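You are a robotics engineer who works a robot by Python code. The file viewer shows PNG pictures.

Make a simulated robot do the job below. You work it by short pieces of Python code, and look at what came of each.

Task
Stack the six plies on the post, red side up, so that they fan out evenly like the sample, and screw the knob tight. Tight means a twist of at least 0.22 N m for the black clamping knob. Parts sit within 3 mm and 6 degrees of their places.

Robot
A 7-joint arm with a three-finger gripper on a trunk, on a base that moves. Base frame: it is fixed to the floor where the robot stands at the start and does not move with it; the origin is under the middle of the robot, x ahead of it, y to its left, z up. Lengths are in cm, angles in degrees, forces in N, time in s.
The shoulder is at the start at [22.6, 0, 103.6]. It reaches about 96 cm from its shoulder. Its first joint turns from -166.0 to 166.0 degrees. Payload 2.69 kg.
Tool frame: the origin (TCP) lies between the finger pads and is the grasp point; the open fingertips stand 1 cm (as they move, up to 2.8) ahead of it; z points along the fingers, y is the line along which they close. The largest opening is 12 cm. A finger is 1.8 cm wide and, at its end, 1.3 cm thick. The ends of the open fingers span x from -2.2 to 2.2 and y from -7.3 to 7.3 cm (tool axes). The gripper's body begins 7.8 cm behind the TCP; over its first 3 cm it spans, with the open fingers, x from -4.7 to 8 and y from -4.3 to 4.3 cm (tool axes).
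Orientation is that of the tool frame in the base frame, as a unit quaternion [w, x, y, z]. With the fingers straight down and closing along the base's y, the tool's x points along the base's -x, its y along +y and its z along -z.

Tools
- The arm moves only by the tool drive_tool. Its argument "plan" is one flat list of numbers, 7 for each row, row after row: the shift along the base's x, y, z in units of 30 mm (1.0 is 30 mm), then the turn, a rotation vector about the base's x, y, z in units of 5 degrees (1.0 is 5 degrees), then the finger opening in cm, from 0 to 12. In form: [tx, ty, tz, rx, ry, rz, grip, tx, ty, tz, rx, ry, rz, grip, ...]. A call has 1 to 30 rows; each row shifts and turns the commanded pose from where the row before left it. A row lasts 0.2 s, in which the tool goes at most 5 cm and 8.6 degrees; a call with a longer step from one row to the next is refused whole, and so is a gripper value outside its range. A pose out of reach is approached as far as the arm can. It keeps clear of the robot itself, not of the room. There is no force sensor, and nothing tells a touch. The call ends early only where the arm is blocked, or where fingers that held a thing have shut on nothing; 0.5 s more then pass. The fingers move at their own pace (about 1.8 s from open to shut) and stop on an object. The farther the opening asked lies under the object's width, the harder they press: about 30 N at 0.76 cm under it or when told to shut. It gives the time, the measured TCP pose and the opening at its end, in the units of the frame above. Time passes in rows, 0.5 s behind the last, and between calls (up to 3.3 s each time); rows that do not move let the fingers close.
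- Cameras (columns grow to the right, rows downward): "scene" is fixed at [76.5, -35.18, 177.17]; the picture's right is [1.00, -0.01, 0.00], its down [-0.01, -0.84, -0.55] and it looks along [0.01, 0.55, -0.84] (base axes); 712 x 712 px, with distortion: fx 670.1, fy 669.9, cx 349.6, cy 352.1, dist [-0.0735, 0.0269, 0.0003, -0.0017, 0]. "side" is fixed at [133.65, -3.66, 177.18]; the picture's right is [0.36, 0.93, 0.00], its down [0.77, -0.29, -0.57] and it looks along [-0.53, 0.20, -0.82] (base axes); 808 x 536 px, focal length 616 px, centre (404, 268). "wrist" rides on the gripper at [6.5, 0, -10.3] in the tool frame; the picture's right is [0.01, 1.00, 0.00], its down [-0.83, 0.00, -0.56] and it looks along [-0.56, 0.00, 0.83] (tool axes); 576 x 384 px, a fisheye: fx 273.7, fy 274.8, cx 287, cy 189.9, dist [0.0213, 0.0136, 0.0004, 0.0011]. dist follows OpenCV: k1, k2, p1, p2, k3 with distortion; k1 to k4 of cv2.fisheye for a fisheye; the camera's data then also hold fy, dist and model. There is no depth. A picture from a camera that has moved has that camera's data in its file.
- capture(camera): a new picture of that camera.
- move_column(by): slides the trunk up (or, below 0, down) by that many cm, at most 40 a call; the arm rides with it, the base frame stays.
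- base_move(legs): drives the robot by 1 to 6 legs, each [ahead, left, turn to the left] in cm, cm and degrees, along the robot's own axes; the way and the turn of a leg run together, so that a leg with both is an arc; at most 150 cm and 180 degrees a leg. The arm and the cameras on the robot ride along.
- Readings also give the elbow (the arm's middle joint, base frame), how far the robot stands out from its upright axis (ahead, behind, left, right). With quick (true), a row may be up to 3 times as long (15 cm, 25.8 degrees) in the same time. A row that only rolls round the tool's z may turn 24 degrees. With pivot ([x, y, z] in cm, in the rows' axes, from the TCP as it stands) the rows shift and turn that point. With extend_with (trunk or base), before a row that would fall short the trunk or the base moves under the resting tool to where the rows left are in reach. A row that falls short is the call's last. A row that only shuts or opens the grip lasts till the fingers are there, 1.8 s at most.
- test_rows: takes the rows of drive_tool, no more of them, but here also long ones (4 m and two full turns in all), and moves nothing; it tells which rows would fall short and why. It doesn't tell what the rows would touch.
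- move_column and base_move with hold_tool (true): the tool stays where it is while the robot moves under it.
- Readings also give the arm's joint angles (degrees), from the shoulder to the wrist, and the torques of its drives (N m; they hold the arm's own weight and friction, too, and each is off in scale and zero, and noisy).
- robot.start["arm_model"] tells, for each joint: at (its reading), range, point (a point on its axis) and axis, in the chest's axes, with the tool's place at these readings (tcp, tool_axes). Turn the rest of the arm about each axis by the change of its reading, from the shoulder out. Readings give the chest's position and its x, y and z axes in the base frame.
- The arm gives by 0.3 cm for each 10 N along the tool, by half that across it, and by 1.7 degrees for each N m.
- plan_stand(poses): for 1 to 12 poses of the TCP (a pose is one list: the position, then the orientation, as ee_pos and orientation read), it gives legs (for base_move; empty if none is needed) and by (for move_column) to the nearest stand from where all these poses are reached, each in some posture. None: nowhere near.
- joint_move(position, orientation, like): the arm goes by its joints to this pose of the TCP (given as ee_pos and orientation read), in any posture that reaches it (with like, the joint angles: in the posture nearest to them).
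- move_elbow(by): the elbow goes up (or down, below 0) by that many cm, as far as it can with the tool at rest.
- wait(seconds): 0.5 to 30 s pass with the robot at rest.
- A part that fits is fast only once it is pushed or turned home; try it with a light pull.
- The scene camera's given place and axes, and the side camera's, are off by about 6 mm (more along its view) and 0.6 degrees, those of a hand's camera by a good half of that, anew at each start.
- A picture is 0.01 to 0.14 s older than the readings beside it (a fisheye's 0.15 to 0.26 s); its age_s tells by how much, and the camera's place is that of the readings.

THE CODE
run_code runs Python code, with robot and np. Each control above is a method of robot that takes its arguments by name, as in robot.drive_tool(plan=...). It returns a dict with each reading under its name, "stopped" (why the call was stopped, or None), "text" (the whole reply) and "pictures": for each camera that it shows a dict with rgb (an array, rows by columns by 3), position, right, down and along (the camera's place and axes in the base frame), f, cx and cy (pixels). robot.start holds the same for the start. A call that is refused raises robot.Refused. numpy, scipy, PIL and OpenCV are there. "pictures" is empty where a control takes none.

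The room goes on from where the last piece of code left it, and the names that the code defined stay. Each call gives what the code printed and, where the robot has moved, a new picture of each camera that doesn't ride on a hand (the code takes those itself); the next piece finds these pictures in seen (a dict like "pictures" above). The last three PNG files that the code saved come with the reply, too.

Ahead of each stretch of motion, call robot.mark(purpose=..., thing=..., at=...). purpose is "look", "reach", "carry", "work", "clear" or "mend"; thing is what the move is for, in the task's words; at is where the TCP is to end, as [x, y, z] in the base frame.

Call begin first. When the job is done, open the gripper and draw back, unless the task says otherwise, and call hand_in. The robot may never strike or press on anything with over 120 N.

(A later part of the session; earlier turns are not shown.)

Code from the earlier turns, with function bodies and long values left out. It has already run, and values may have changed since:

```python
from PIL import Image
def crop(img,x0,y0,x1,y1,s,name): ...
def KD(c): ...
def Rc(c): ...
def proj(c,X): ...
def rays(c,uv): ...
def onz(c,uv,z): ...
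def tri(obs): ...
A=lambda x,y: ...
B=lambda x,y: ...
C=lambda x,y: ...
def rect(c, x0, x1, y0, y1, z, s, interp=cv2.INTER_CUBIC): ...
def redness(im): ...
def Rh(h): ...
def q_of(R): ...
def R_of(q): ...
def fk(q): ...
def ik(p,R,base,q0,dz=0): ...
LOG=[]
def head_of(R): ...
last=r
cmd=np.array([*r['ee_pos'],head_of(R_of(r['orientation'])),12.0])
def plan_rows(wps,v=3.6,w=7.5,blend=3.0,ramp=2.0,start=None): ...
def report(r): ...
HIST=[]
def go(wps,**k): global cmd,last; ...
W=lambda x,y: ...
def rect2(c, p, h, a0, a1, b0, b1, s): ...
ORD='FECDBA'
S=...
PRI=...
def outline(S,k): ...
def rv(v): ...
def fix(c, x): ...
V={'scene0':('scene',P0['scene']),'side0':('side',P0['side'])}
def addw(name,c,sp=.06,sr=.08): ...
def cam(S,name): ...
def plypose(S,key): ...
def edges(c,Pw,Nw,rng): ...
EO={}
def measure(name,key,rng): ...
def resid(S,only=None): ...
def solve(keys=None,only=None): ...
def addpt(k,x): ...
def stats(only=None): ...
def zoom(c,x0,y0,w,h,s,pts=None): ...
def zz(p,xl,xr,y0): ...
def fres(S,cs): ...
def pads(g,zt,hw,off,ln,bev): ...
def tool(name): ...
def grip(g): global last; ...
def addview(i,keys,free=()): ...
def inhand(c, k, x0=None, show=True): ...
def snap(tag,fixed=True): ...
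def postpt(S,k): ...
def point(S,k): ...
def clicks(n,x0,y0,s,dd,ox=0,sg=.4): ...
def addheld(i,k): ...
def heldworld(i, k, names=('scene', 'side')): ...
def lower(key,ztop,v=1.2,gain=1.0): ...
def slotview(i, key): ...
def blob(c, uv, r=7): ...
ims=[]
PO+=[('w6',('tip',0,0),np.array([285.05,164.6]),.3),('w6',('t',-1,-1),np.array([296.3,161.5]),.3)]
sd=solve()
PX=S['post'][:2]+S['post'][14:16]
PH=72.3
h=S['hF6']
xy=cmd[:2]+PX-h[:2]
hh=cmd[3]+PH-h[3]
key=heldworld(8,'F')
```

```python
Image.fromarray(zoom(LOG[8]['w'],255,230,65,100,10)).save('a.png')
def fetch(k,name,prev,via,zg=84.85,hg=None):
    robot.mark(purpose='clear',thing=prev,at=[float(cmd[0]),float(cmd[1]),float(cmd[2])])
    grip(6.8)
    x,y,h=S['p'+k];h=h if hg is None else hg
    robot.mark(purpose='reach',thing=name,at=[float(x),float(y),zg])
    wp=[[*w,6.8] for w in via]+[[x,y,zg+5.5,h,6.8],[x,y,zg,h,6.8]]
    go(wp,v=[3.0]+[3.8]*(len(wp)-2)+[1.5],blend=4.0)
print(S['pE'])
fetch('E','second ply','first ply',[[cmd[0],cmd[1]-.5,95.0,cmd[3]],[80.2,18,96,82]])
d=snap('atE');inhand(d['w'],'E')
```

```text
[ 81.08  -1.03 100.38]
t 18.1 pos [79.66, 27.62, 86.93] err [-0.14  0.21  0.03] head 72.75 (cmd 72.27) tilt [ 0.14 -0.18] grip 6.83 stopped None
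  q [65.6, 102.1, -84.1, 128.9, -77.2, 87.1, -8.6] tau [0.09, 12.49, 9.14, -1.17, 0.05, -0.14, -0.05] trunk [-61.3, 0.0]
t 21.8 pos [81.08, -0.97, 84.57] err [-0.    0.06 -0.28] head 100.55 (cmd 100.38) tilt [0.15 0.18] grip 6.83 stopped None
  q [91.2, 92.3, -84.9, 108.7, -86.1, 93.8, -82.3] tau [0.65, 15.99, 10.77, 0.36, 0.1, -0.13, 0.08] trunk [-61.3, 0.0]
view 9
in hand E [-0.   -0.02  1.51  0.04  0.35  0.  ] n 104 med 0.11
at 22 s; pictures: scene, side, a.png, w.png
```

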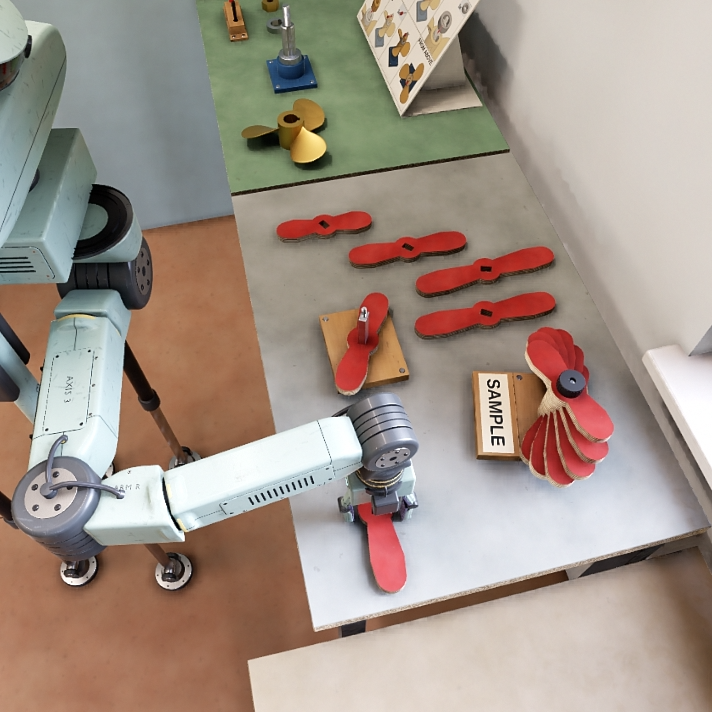

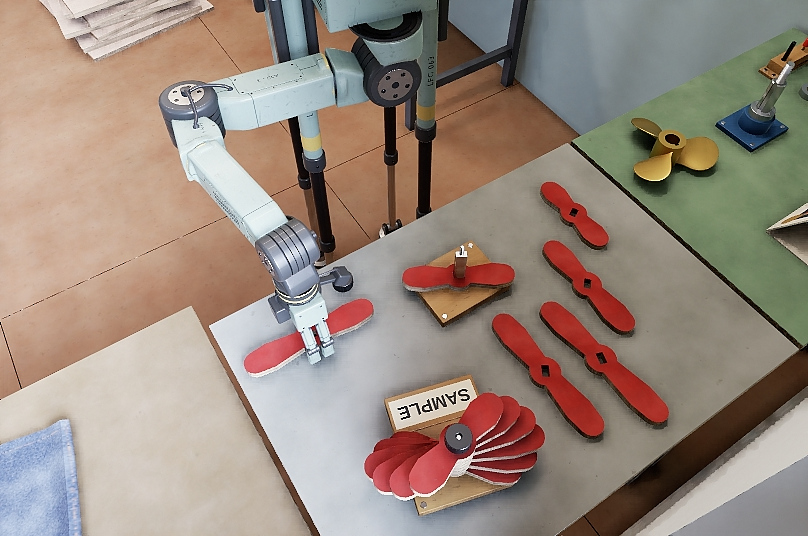

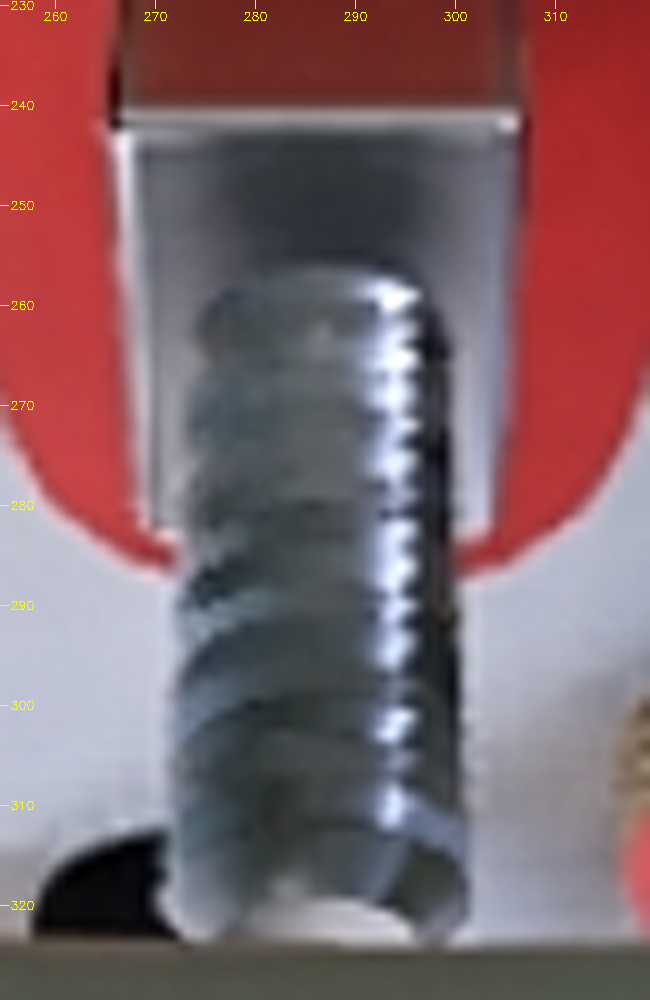

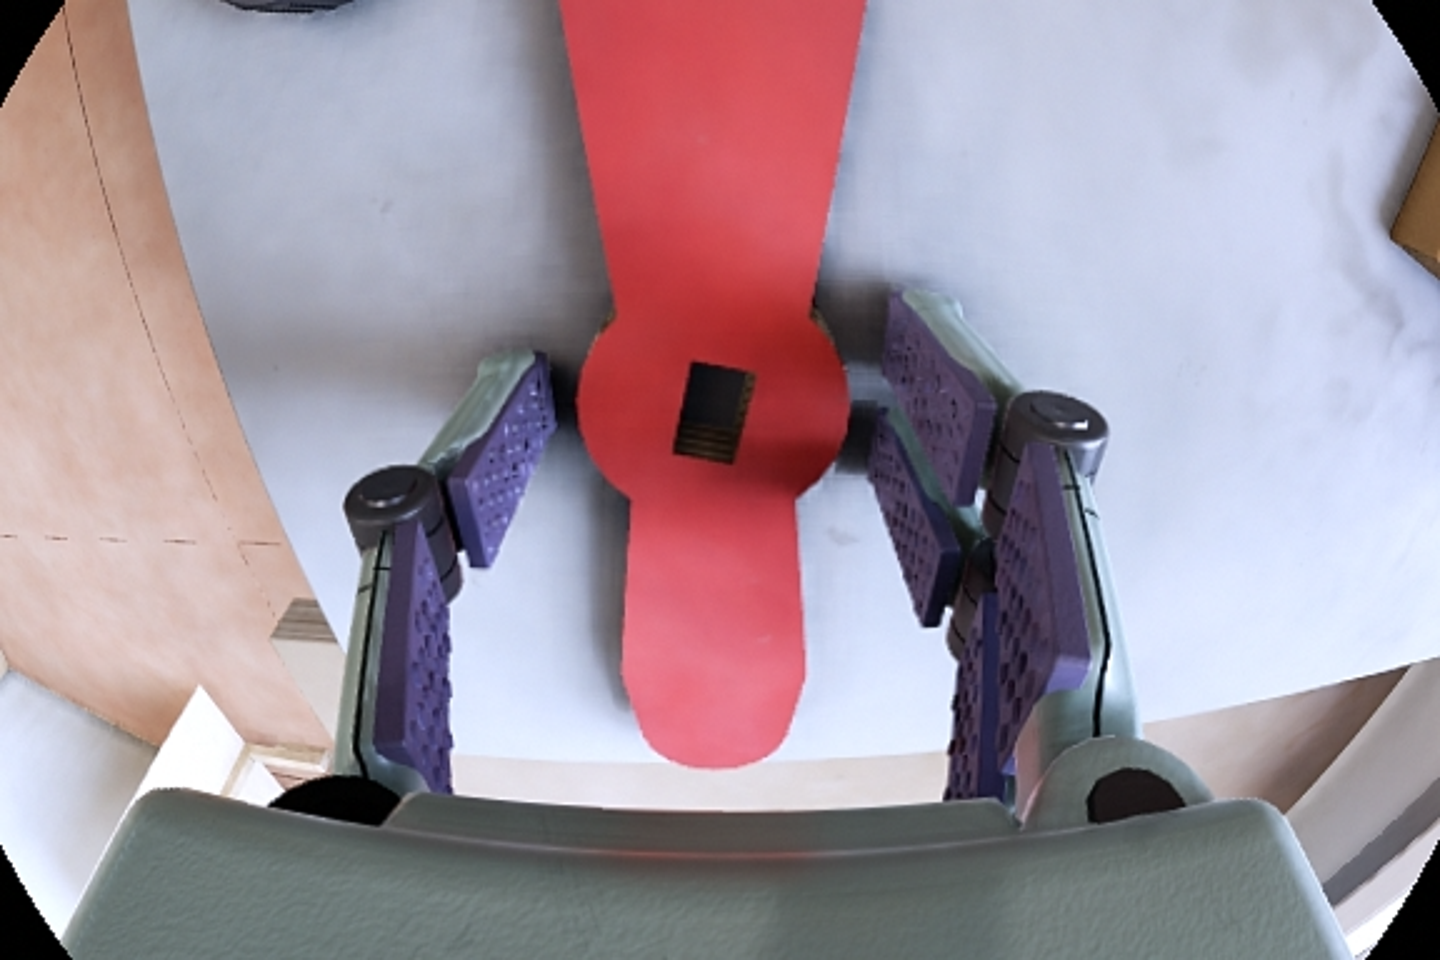

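```python
OFF=np.array([.06,-.03,.03])
def carry(k,name,via):
    grip(4.3);d=snap('grip'+k);x,Rr=inhand(d['w'],k)
    assert 4.9<last['gripper_width']<5.4 and abs(x[4])<3 and abs(x[5])<3
    hh=PH+12*ORD.index(k)-x[3];tg=np.r_[PX,95.5]-Rh(hh)@x[:3]-OFF
    robot.mark(purpose='carry',thing=name,at=[float(tg[0]),float(tg[1]),float(85+1.45*ORD.index(k)+x[2])])
    wp=[[*w,4.3] for w in via]+[[*tg,hh,4.3]]
    go(wp,v=[2.8]+[3.6]*(len(wp)-2)+[2.2],blend=4.0);print('elbow',last['elbow'])
    d=snap('over'+k);return heldworld(len(LOG)-1,k)
key=carry('E','second ply',[[cmd[0],cmd[1],90,cmd[3]],[80.7,9,97.8,94],[79.9,23,97.5,85.5]])
def stacked(k,i,z0):
    key='s'+k;S[key]=np.r_[PX,z0,PH+12*ORD.index(k),0,0];PRI[key]=(S[key].copy(),np.array([.3,.3,.5,3,2,2.]))
    ns=['scene%d'%(i+100),'side%d'%(i+100)];V[ns[0]]=('scene',LOG[i]['scene']);V[ns[1]]=('side',LOG[i]['side'])
    for o in [o for o in EO if o[1]==key]: del EO[o]
    for rng in(2,1.5):
        for m in ns: measure(m,key,rng)
        sd=solve([key],only=ns)
    print('on post',k,S[key]-np.r_[PX,0,PH+12*ORD.index(k),0,0],sd[key],[len(EO[(m,key)][0]) for m in ns])
stacked('F',9,85)
```

```text
t 22.7 pos [81.15, -0.93, 84.82] err [ 0.07  0.1  -0.03] head 100.39 (cmd 100.38) tilt [-0.01  0.16] grip 5.18 stopped None
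  q [91.2, 92.4, -84.8, 108.6, -86.0, 94.0, -82.3] tau [0.09, 15.02, 9.0, 0.84, -0.01, -0.59, 0.01] trunk [-61.3, 0.0]
view 10
in hand E [-0.    0.03  1.63  0.15  0.18  0.01] n 104 med 0.08
t 24.2 pos [80.87, 4.48, 94.22] err [  1.12 -22.81  -2.88] head 97.38 (cmd 84.15) tilt [ 0.09 -0.08] grip 4.23 stopped stopped in row 6: the held thing left the tool; the commanded pose is now the measured one
  q [89.0, 102.8, -77.1, 111.4, -73.5, 96.8, -72.0] tau [0.51, 14.83, 9.84, -1.15, 0.08, -0.15, 0.06] trunk [-61.3, 0.0]
clock: 24.2
ee_pos: [80.87, 4.48, 94.22]
orientation: [0.001, 0.66, 0.751, 0.0]
gripper_width: 4.23
joint angles: [89.0, 102.8, -77.1, 111.4, -73.5, 96.8, -72.0]
joint torques: [0.51, 14.83, 9.84, -1.15, 0.08, -0.15, 0.06]
elbow: [47.01, -7.91, 112.57]
joints allow a turn about the tool's z of: [80.0, -100.0]
trunk travel left (down, up): [-61.3, 0.0]
robot x, y, heading: [20.54, 27.29, 0.6]
stands out: [65.2, 30.6, 30.6, 42.0]
chest position: [32.83, 27.09, 103.59]
chest axes: [[1.0, 0.0082, -0.0003], [-0.0082, 1.0, 0.0004], [0.0003, -0.0004, 1.0]]
stopped in row 6: the held thing left the tool; the commanded pose is now the measured one
elbow [47.01, -7.91, 112.57]
view 11
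in hand E [-5.43 -0.37 11.12  1.34 -0.43 -0.56] n 122 med 0.11
by readings [  1.36 -28.34  83.04  14.28   0.49  -0.58]
by fixed    [  1.34 -28.32  83.16  14.29   0.24  -0.72] [0.01 0.01 0.02 0.06 0.13 0.25]
scene111 hE11 112 med|e| 0.10 mean -0.10; side111 hE11 114 med|e| 0.06 mean -0.04; 
on post F [-0.02  0.05 84.94 -0.2  -0.03 -0.12] [0.01 0.02 0.02 0.1  0.18 0.37] [79, 96]
at 24 s; pictures: scene, side, w.png
```

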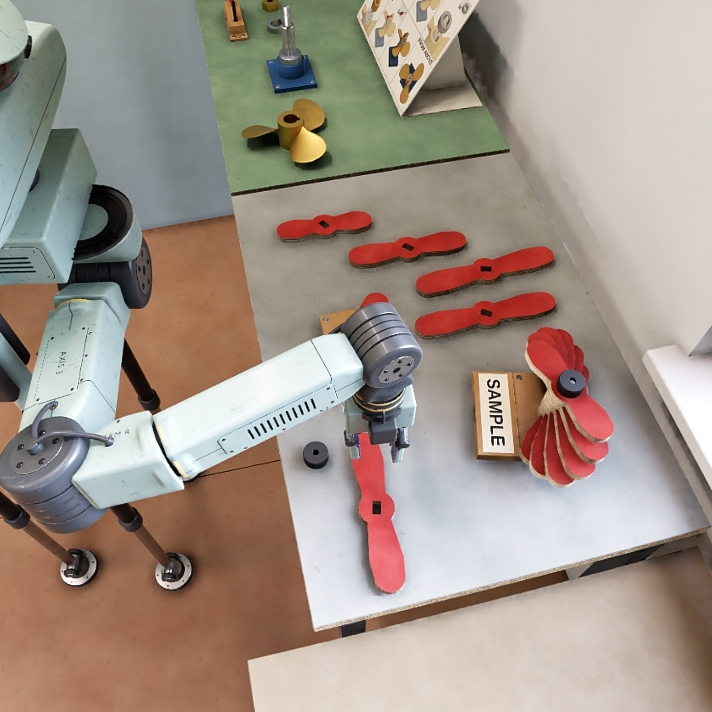

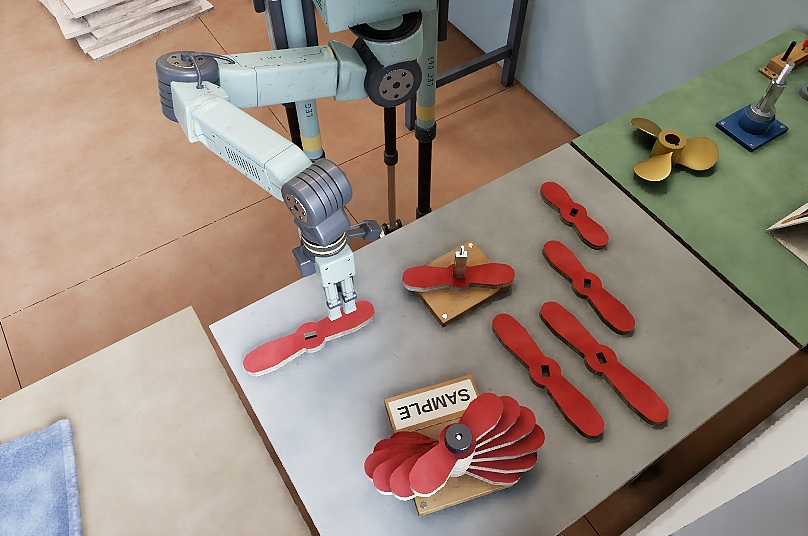

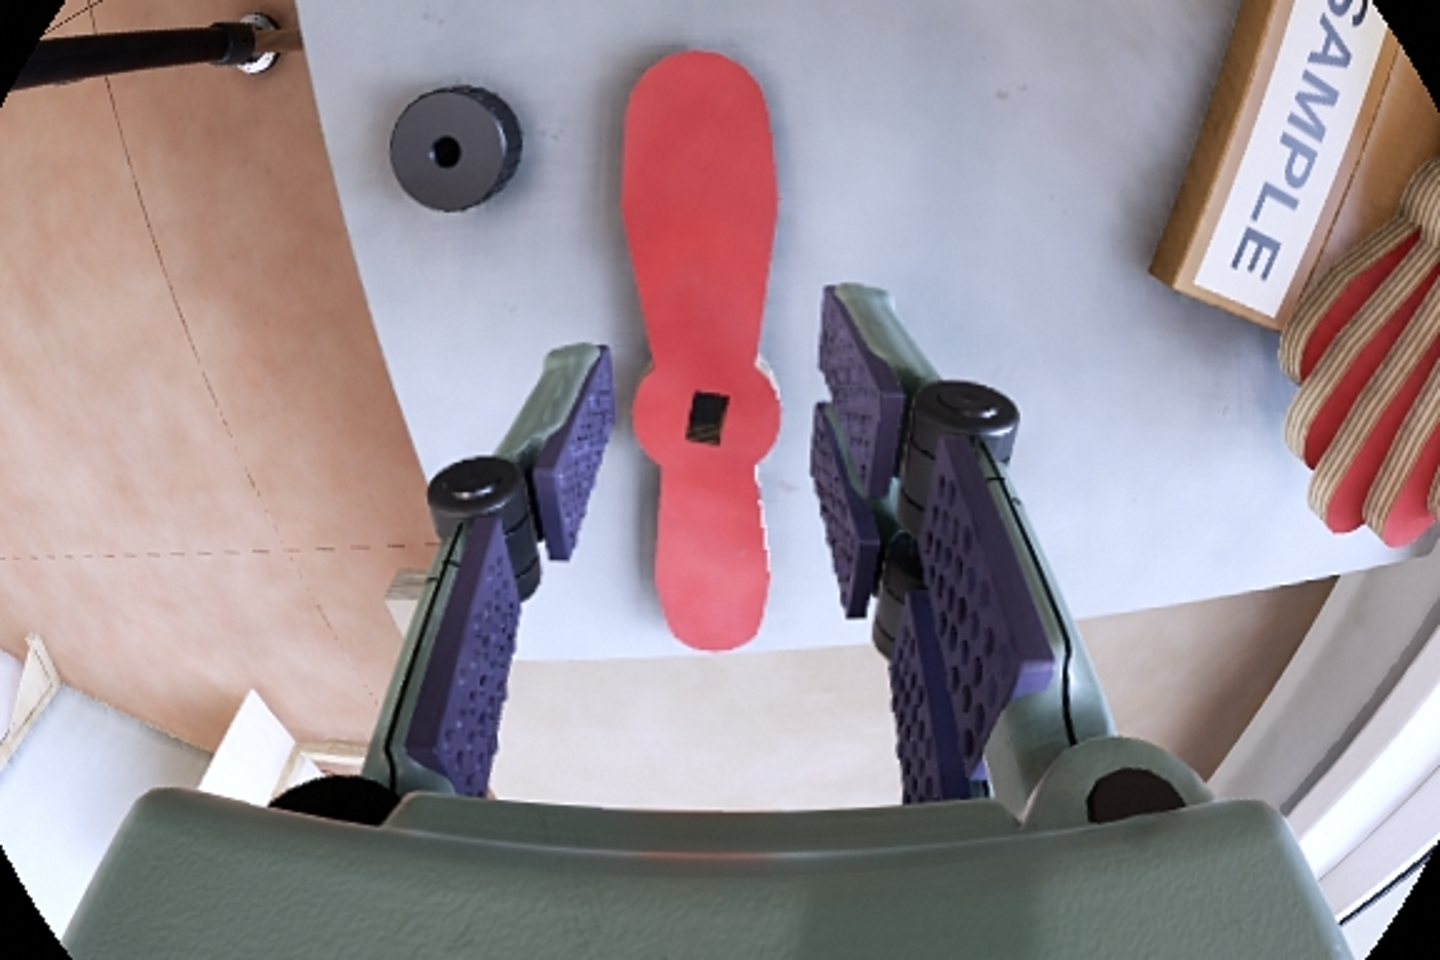

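```python
cmd=np.array([*last['ee_pos'],head_of(R_of(last['orientation'])),4.3])
def br(im,g=.7): return (255*(im/255.)**g).astype(np.uint8)
Image.fromarray(br(np.vstack([zoom(LOG[i]['w'],150,100,280,110,6) for i in(3,10)]))).save('a.png')
Image.fromarray(np.vstack([np.hstack([zoom(LOG[i]['side'],290,330,50,45,12) for i in(9,10)]+[zoom(LOG[3]['side'],300,368,50,45,12)]),np.hstack([zoom(LOG[i]['scene'],335,480,75,60,8) for i in(9,10)]+[zoom(LOG[3]['scene'],392,482,75,60,8)])])).save('b.png')
for c,r in HIST: print(r['clock'],c,r['gripper_width'],r['joint torques'])
```

```text
Traceback (most recent call last):
  File "code25", line 5, in <module>
    Image.fromarray(np.vstack([np.hstack([zoom(LOG[i]['side'],290,330,50,45,12) for i in(9,10)]+[zoom(LOG[3]['side'],300,368,50,45,12)]),np.hstack([zoom(LOG[i]['scene'],335,480,75,60,8) for i in(9,10)]+[zoom(LOG[3]['scene'],392,482,75,60,8)])])).save('b.png')
                                                                                                      ~~~~~~^^^^^^^^
KeyError: 'side'
at 24 s; pictures: a.png
```

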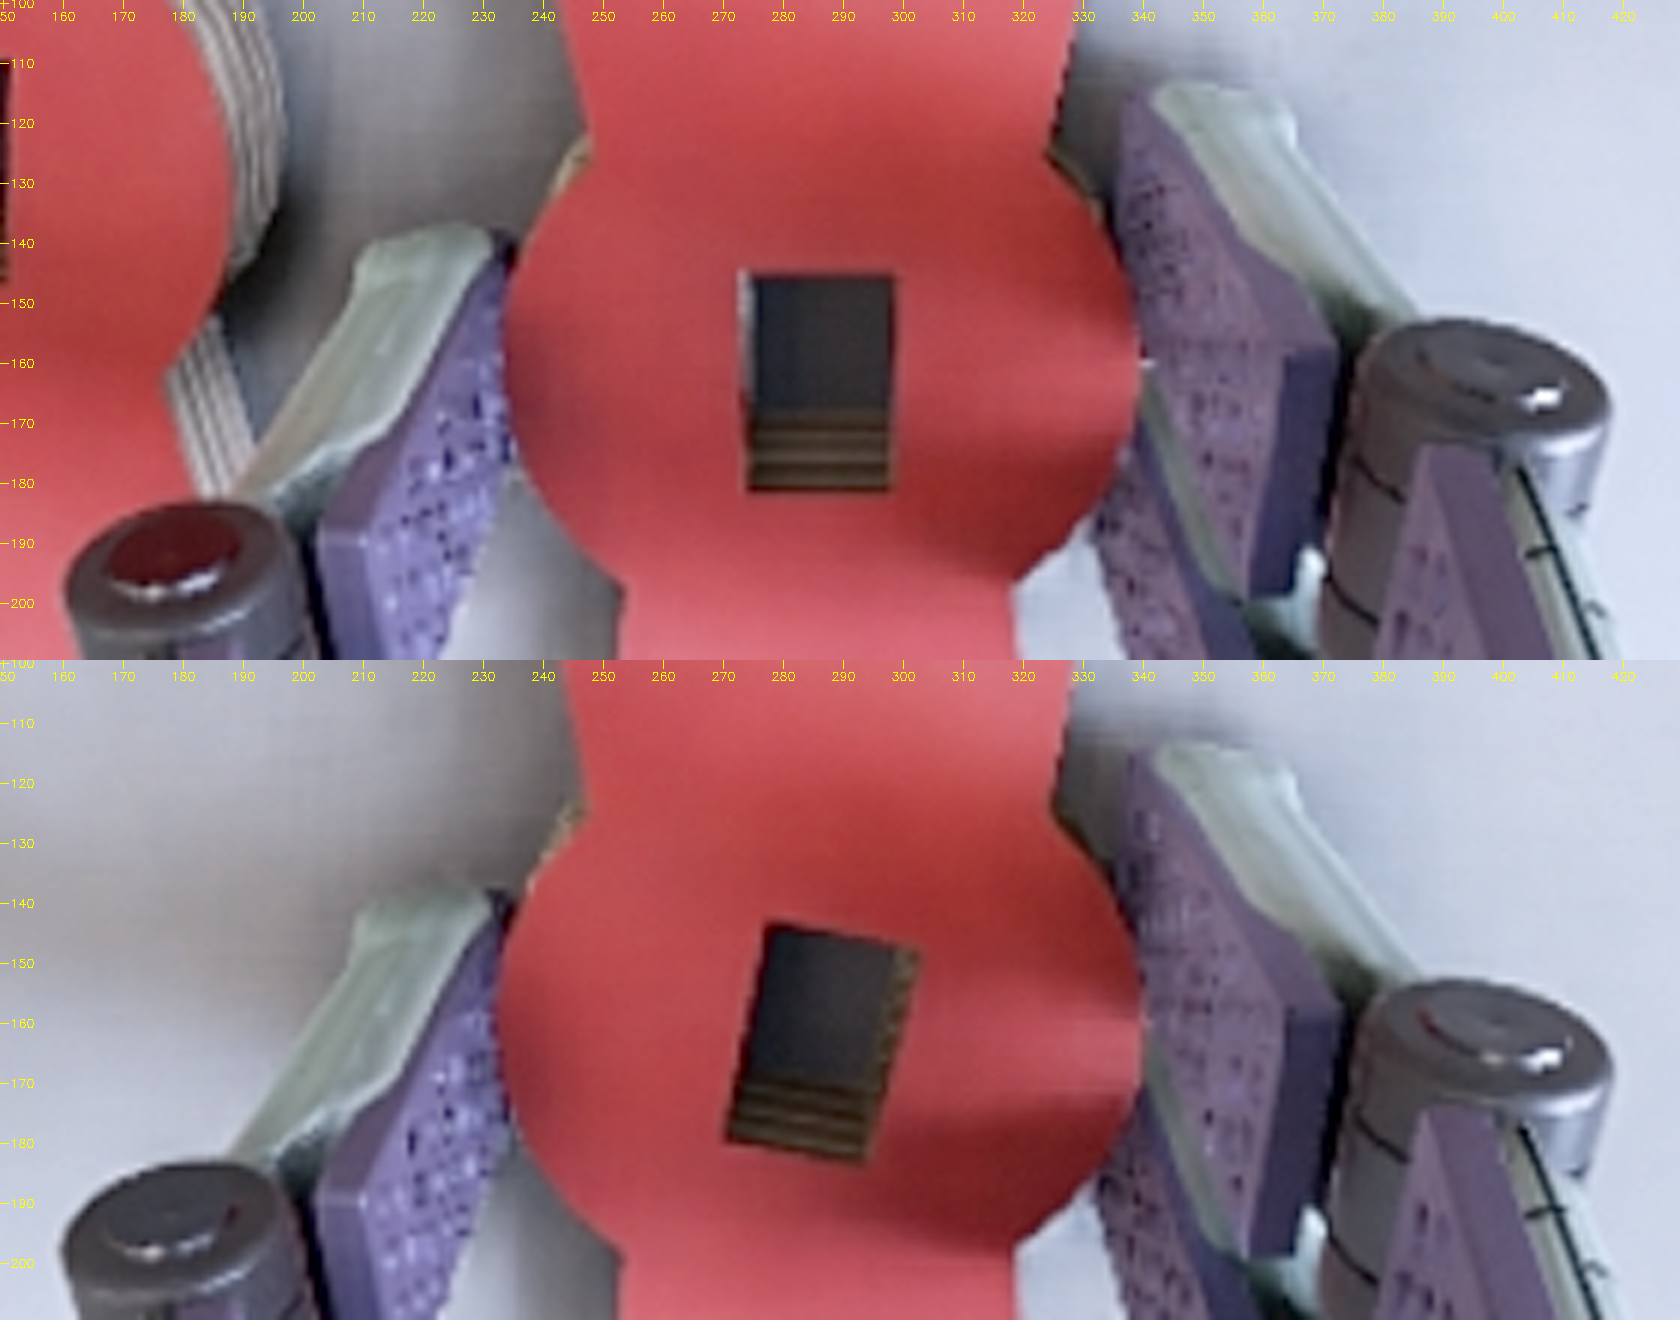

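```python
for o in [o for o in EO if o[1]=='hE11']: pass
hE=S['hE11'].copy();x,Rr=inhand(LOG[11]['w'],'E',x0=[-5.43,-.37,11.12,1.3,0,0]);pv=hE[:3]-Rh(cmd[3])@x[:3];print(pv,tool('w11')[0],cmd)
cmd[:3]=(cmd[:3]+tool('w11')[0]+pv)/3
robot.mark(purpose='mend',thing='second ply',at=[float(hE[0]),float(hE[1]),85.0])
go([[81.1,.3,90.8,hE[3],6.8],[*hE[:2],88.5,hE[3],6.8],[*hE[:2],85.0,hE[3],6.8]],v=[2.2,2,1.3])
d=snap('atE2');inhand(d['w'],'E');
```

```text
in hand E [-5.43 -0.37 11.12  1.34 -0.48 -0.57] n 122 med 0.12
[80.86  4.37 94.28] [80.85  4.37 94.15] [80.87  4.48 94.22 97.38  4.3 ]
t 26.5 pos [81.22, -1.03, 84.92] err [ 0.03  0.03 -0.08] head 98.27 (cmd 98.59) tilt [ 0.25 -0.06] grip 6.79 stopped None
  q [91.3, 95.4, -86.8, 108.3, -83.9, 91.2, -80.5] tau [0.71, 15.59, 10.33, -0.44, -0.04, -0.26, -0.03] trunk [-61.3, 0.0]
view 12
in hand E [ 0.05 -0.    1.75  0.44  0.07 -0.07] n 104 med 0.09
at 26 s; pictures: scene, side, w.png
```

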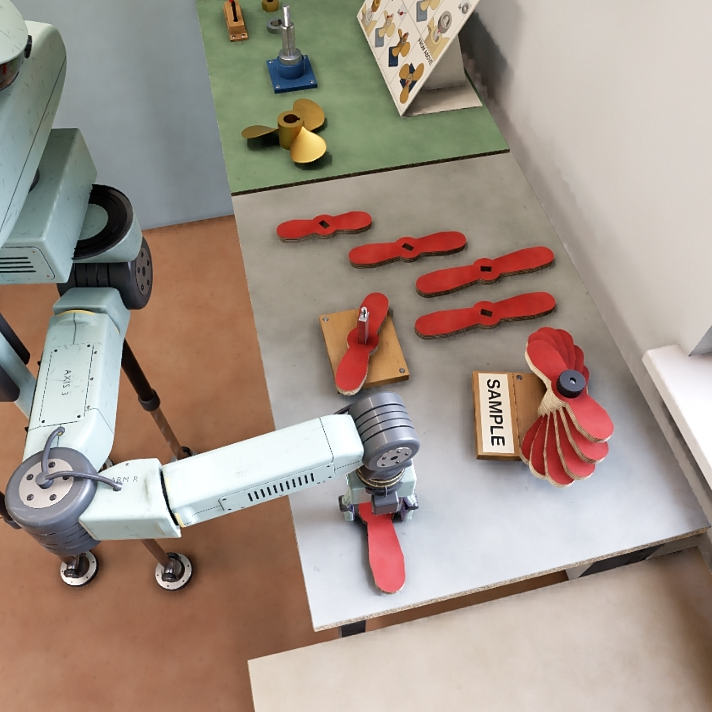

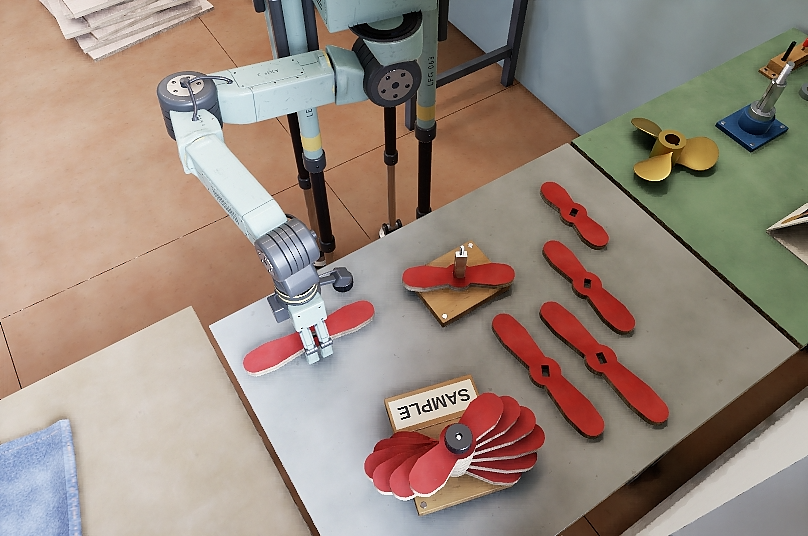

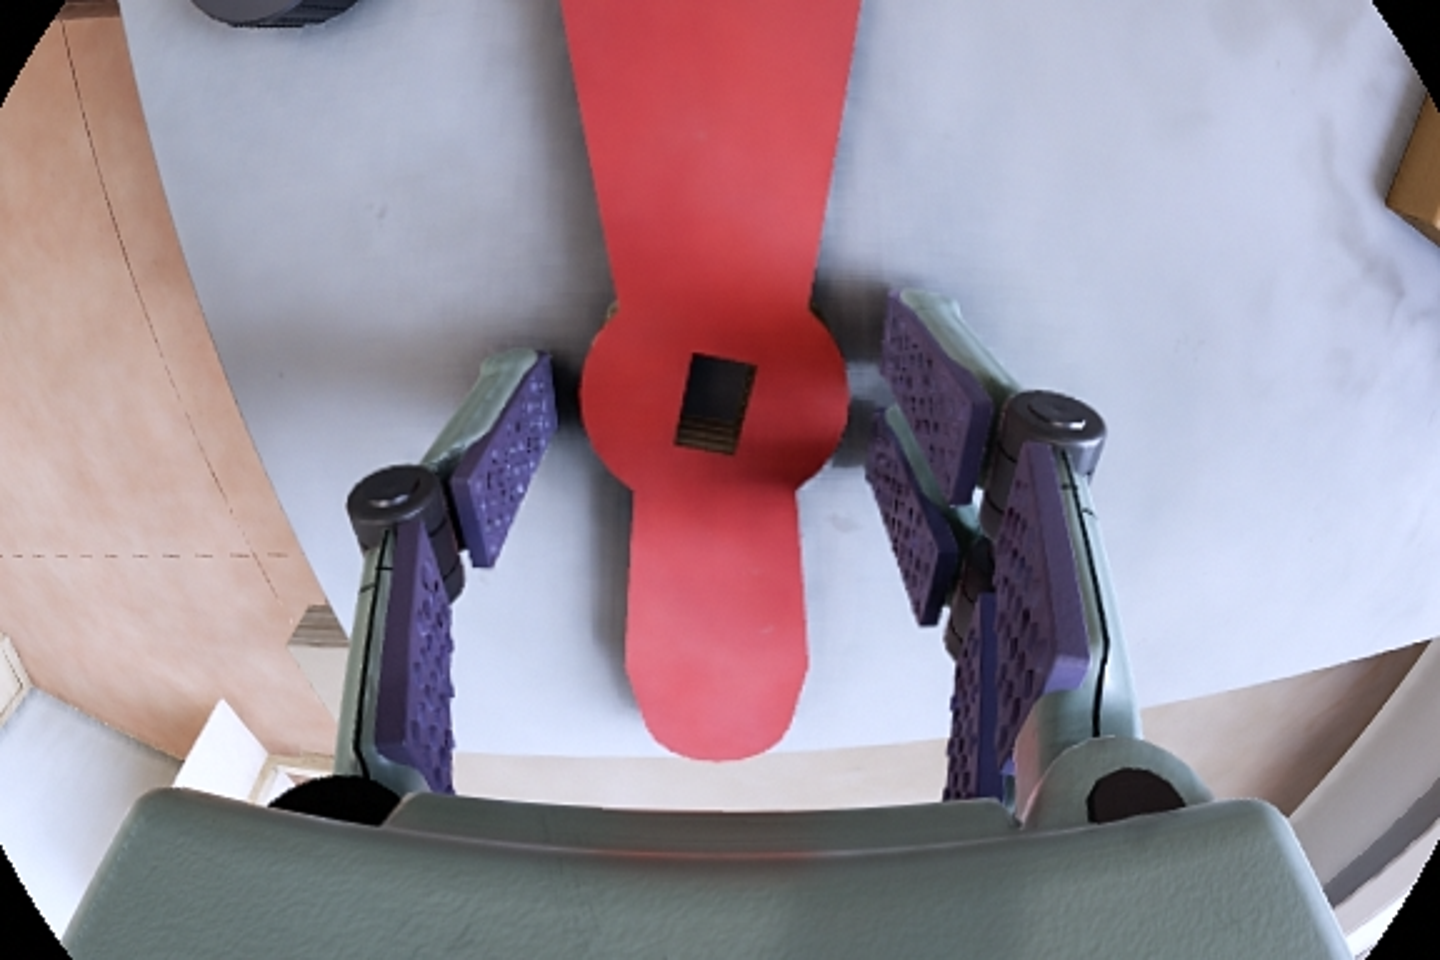

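```python
def go(wps,**k):
    global cmd,last
    rows,Q=plan_rows(wps,**k); assert len(rows)<=30,len(rows)
    last=robot.drive_tool(plan=[float(x) for x in rows.ravel()]); cmd=Q[-1].copy(); HIST.append((cmd.copy(),{a:b for a,b in last.items() if a!='pictures'})); report(last)
    if last['stopped']:
        cmd=np.array([*last['ee_pos'],head_of(R_of(last['orientation'])),cmd[4]]);raise RuntimeError(last['text'])
    return last
G=4.0
grip(G);d=snap('gripE2');inhand(d['w'],'E')
robot.mark(purpose='carry',thing='second ply',at=[79.8,27.3,88.1])
go([[cmd[0],cmd[1],88.5,cmd[3],G]],v=1.2);d=snap('liftE');inhand(d['w'],'E');
```

```text
t 27.4 pos [81.22, -1.05, 84.92] err [ 0.03  0.01 -0.08] head 98.60 (cmd 98.59) tilt [ 0.09 -0.07] grip 5.14 stopped None
  q [91.3, 95.4, -86.8, 108.3, -83.9, 91.2, -81.0] tau [0.24, 16.31, 10.18, 0.04, 0.07, -0.23, -0.01] trunk [-61.3, 0.0]
view 13
in hand E [ 0.08  0.03  1.72  0.02  0.08 -0.1 ] n 104 med 0.09
t 28.9 pos [81.14, -0.85, 88.43] err [-0.05  0.21 -0.07] head 98.76 (cmd 98.59) tilt [ 0.09 -0.07] grip 5.14 stopped None
  q [91.2, 97.9, -83.5, 107.4, -80.5, 93.7, -81.3] tau [0.76, 16.66, 10.72, -0.65, 0.11, -0.09, 0.06] trunk [-61.3, 0.0]
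view 14
in hand E [ 0.09  0.03  1.73  0.06 -0.12 -0.04] n 104 med 0.10
at 29 s; pictures: scene, side, w.png
```

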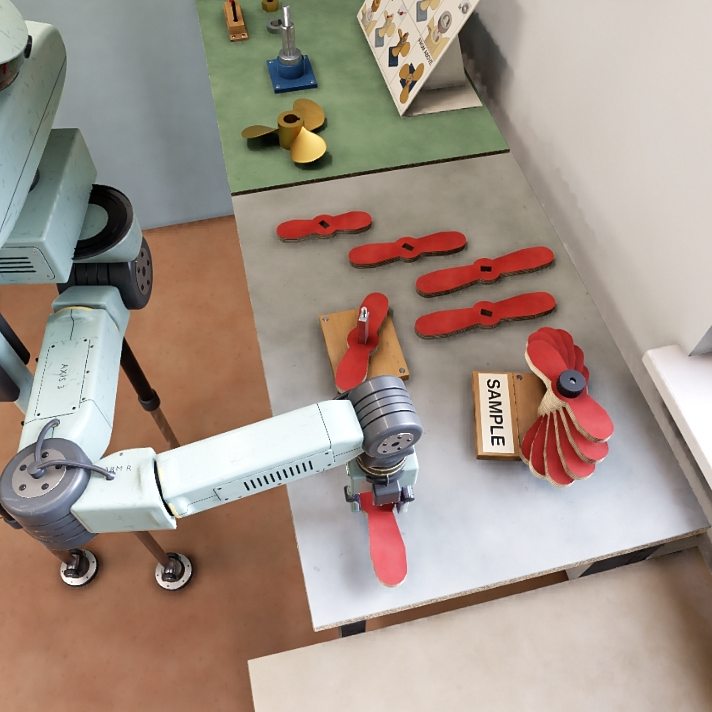

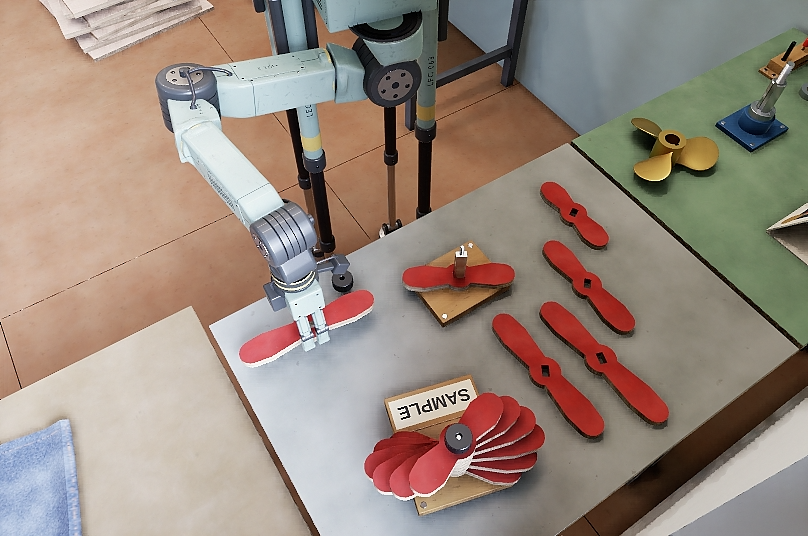

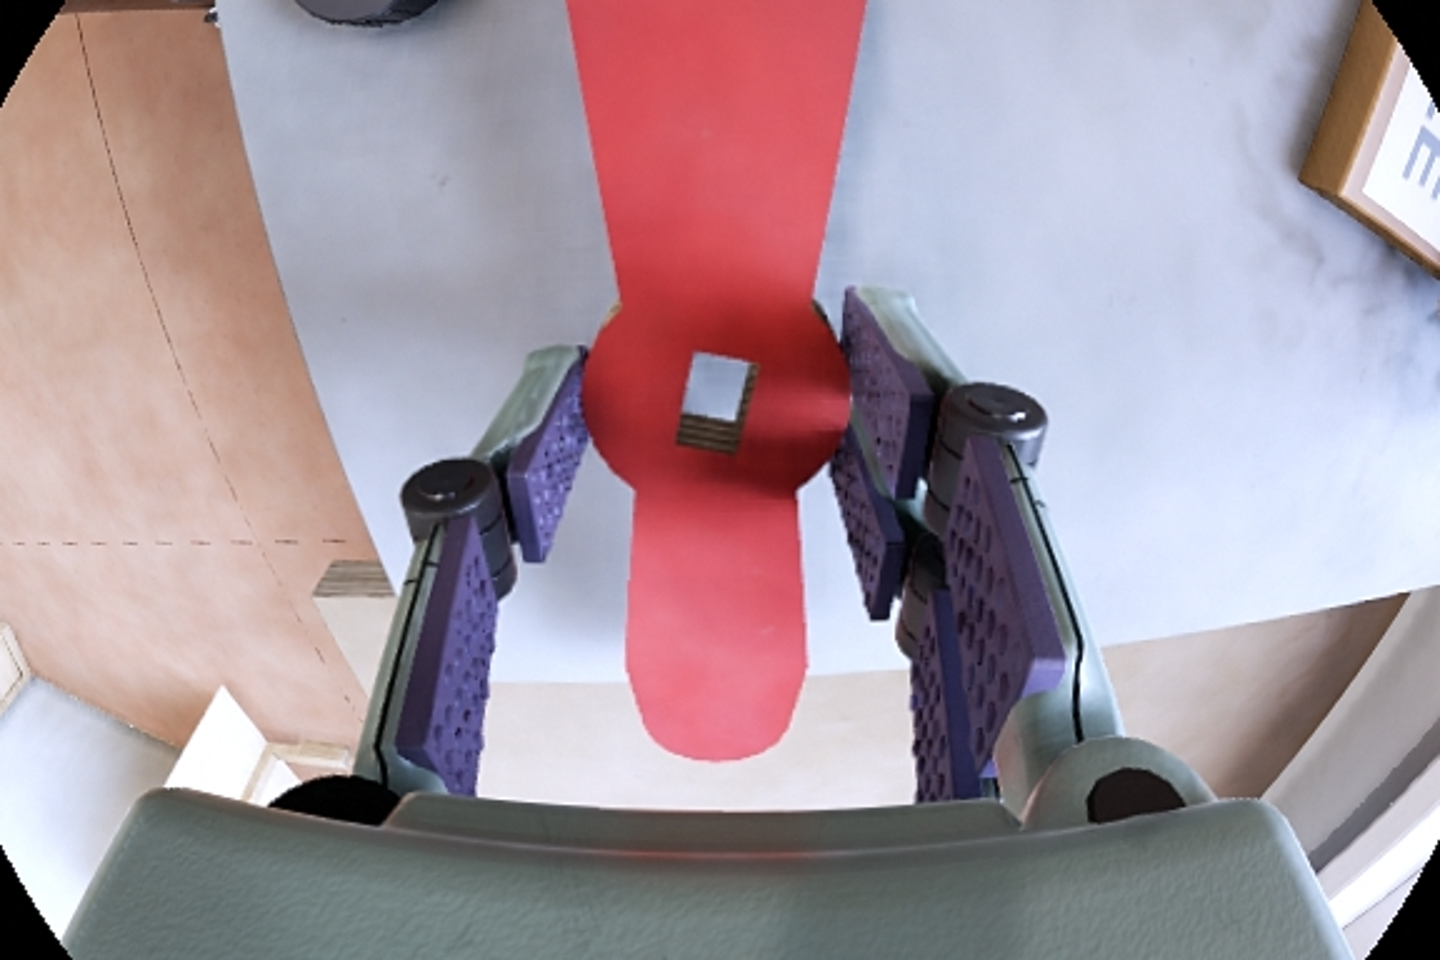

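```python
def carry(k,name,via,close=True):
    if close: grip(G);snap('grip'+k)
    x,Rr=inhand(LOG[-1]['w'],k)
    assert 4.9<last['gripper_width']<5.4 and abs(x[4])<3 and abs(x[5])<3
    hh=PH+12*ORD.index(k)-x[3];tg=np.r_[PX,95.4]-Rh(hh)@x[:3]-OFF
    robot.mark(purpose='carry',thing=name,at=[float(tg[0]),float(tg[1]),float(84.95+1.4*ORD.index(k)+x[2])])
    wp=[[*w,G] for w in via]+[[*tg,hh,G]]
    go(wp,v=[1.4 if close else 3.2]+[3.2]*(len(wp)-2)+[2.0],blend=4.0,w=6.5);print('elbow',last['elbow'])
    d=snap('over'+k);return heldworld(len(LOG)-1,k)
key=carry('E','second ply',[[80.7,8,97.8,94],[79.9,23,97.5,85.5]],close=False)
```

```text
in hand E [ 0.09  0.03  1.73  0.06 -0.12 -0.04] n 104 med 0.10
t 31.8 pos [79.65, 27.37, 96.92] err [-0.1   0.17 -0.18] head 84.41 (cmd 84.24) tilt [ 0.15 -0.17] grip 5.14 stopped None
  q [67.4, 111.2, -72.7, 122.9, -63.1, 92.1, -24.6] tau [0.77, 11.92, 8.97, -3.29, 0.07, -0.11, -0.01] trunk [-61.3, 0.0]
elbow [58.9, -2.14, 117.83]
view 15
in hand E [ 0.07  0.03  1.75  0.02 -0.08 -0.05] n 91 med 0.12
by readings [ 0.03  0.08 95.29 -0.02 -0.08 -0.16]
by fixed    [-0.03  0.09 95.31 -0.03 -0.18 -0.3 ] [0.01 0.01 0.02 0.09 0.13 0.24]
scene115 hE15 75 med|e| 0.11 mean -0.05; side115 hE15 84 med|e| 0.05 mean -0.02;
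at 32 s; pictures: scene, side, w.png
```

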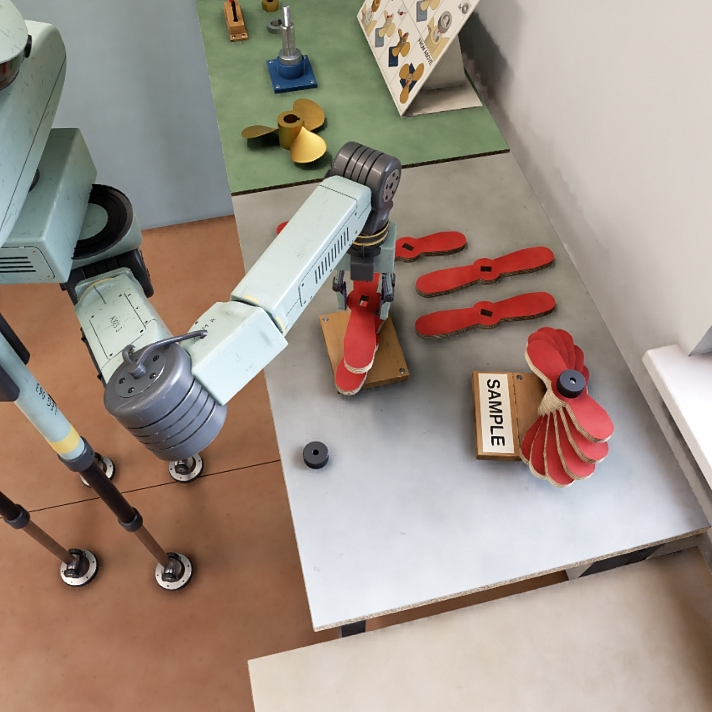

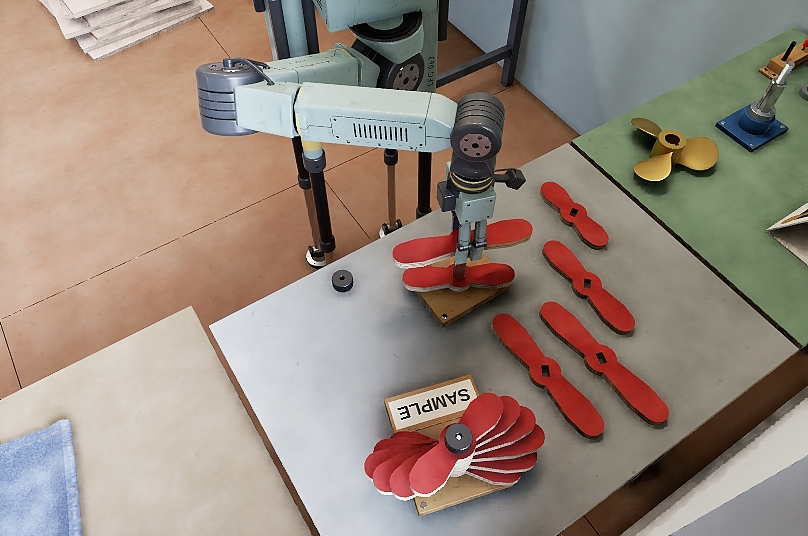

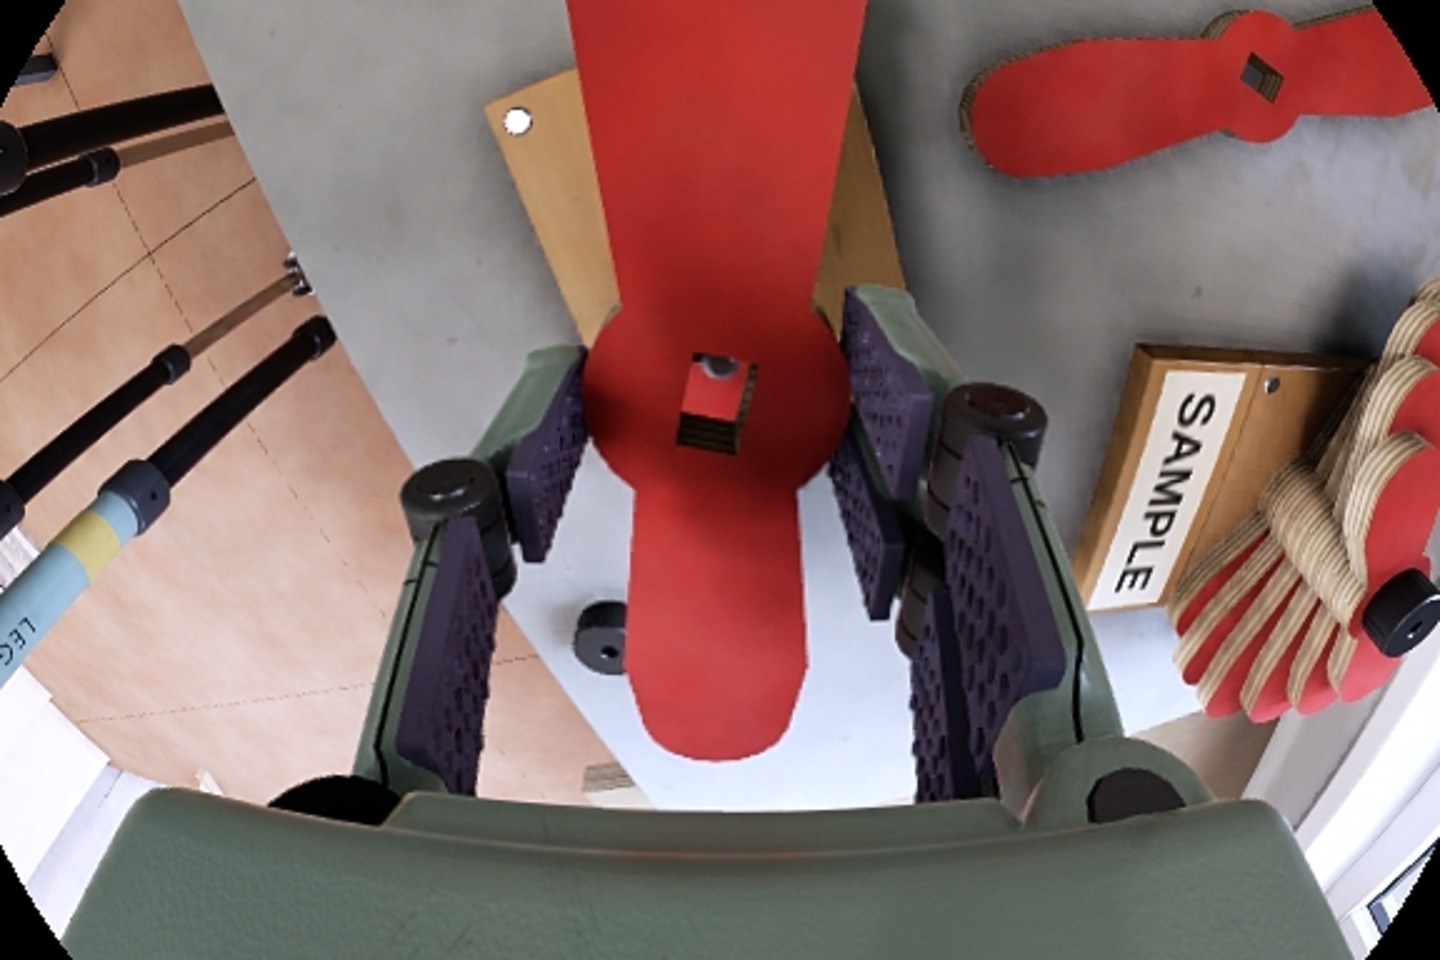

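```python
PX0=PX.copy();PX=PX0+[-.035,.025]
lower(key,93.25,v=1.0,gain=.7);d=snap('studE');key=heldworld(len(LOG)-1,'E');slotview(len(LOG)-1,key)
```

```text
t 33.1 pos [79.68, 27.03, 94.94] err [-0.07 -0.13 -0.1 ] head 84.49 (cmd 84.27) tilt [ 0.15 -0.17] grip 5.14 stopped None
  q [67.8, 109.9, -75.0, 124.6, -65.4, 90.5, -24.3] tau [1.03, 11.83, 9.64, -2.85, -0.05, -0.27, -0.02] trunk [-61.3, 0.0]
view 16
in hand E [ 0.07  0.03  1.75  0.02 -0.1  -0.05] n 92 med 0.10
by readings [-0.12 -0.09 93.22 -0.03  0.03 -0.19]
by fixed    [-0.07 -0.19 93.24 -0.06 -0.08 -0.33] [0.01 0.02 0.02 0.1  0.14 0.24]
scene116 hE16 74 med|e| 0.09 mean -0.00; side116 hE16 84 med|e| 0.06 mean -0.01;
at 33 s; pictures: scene, side, w.png
```

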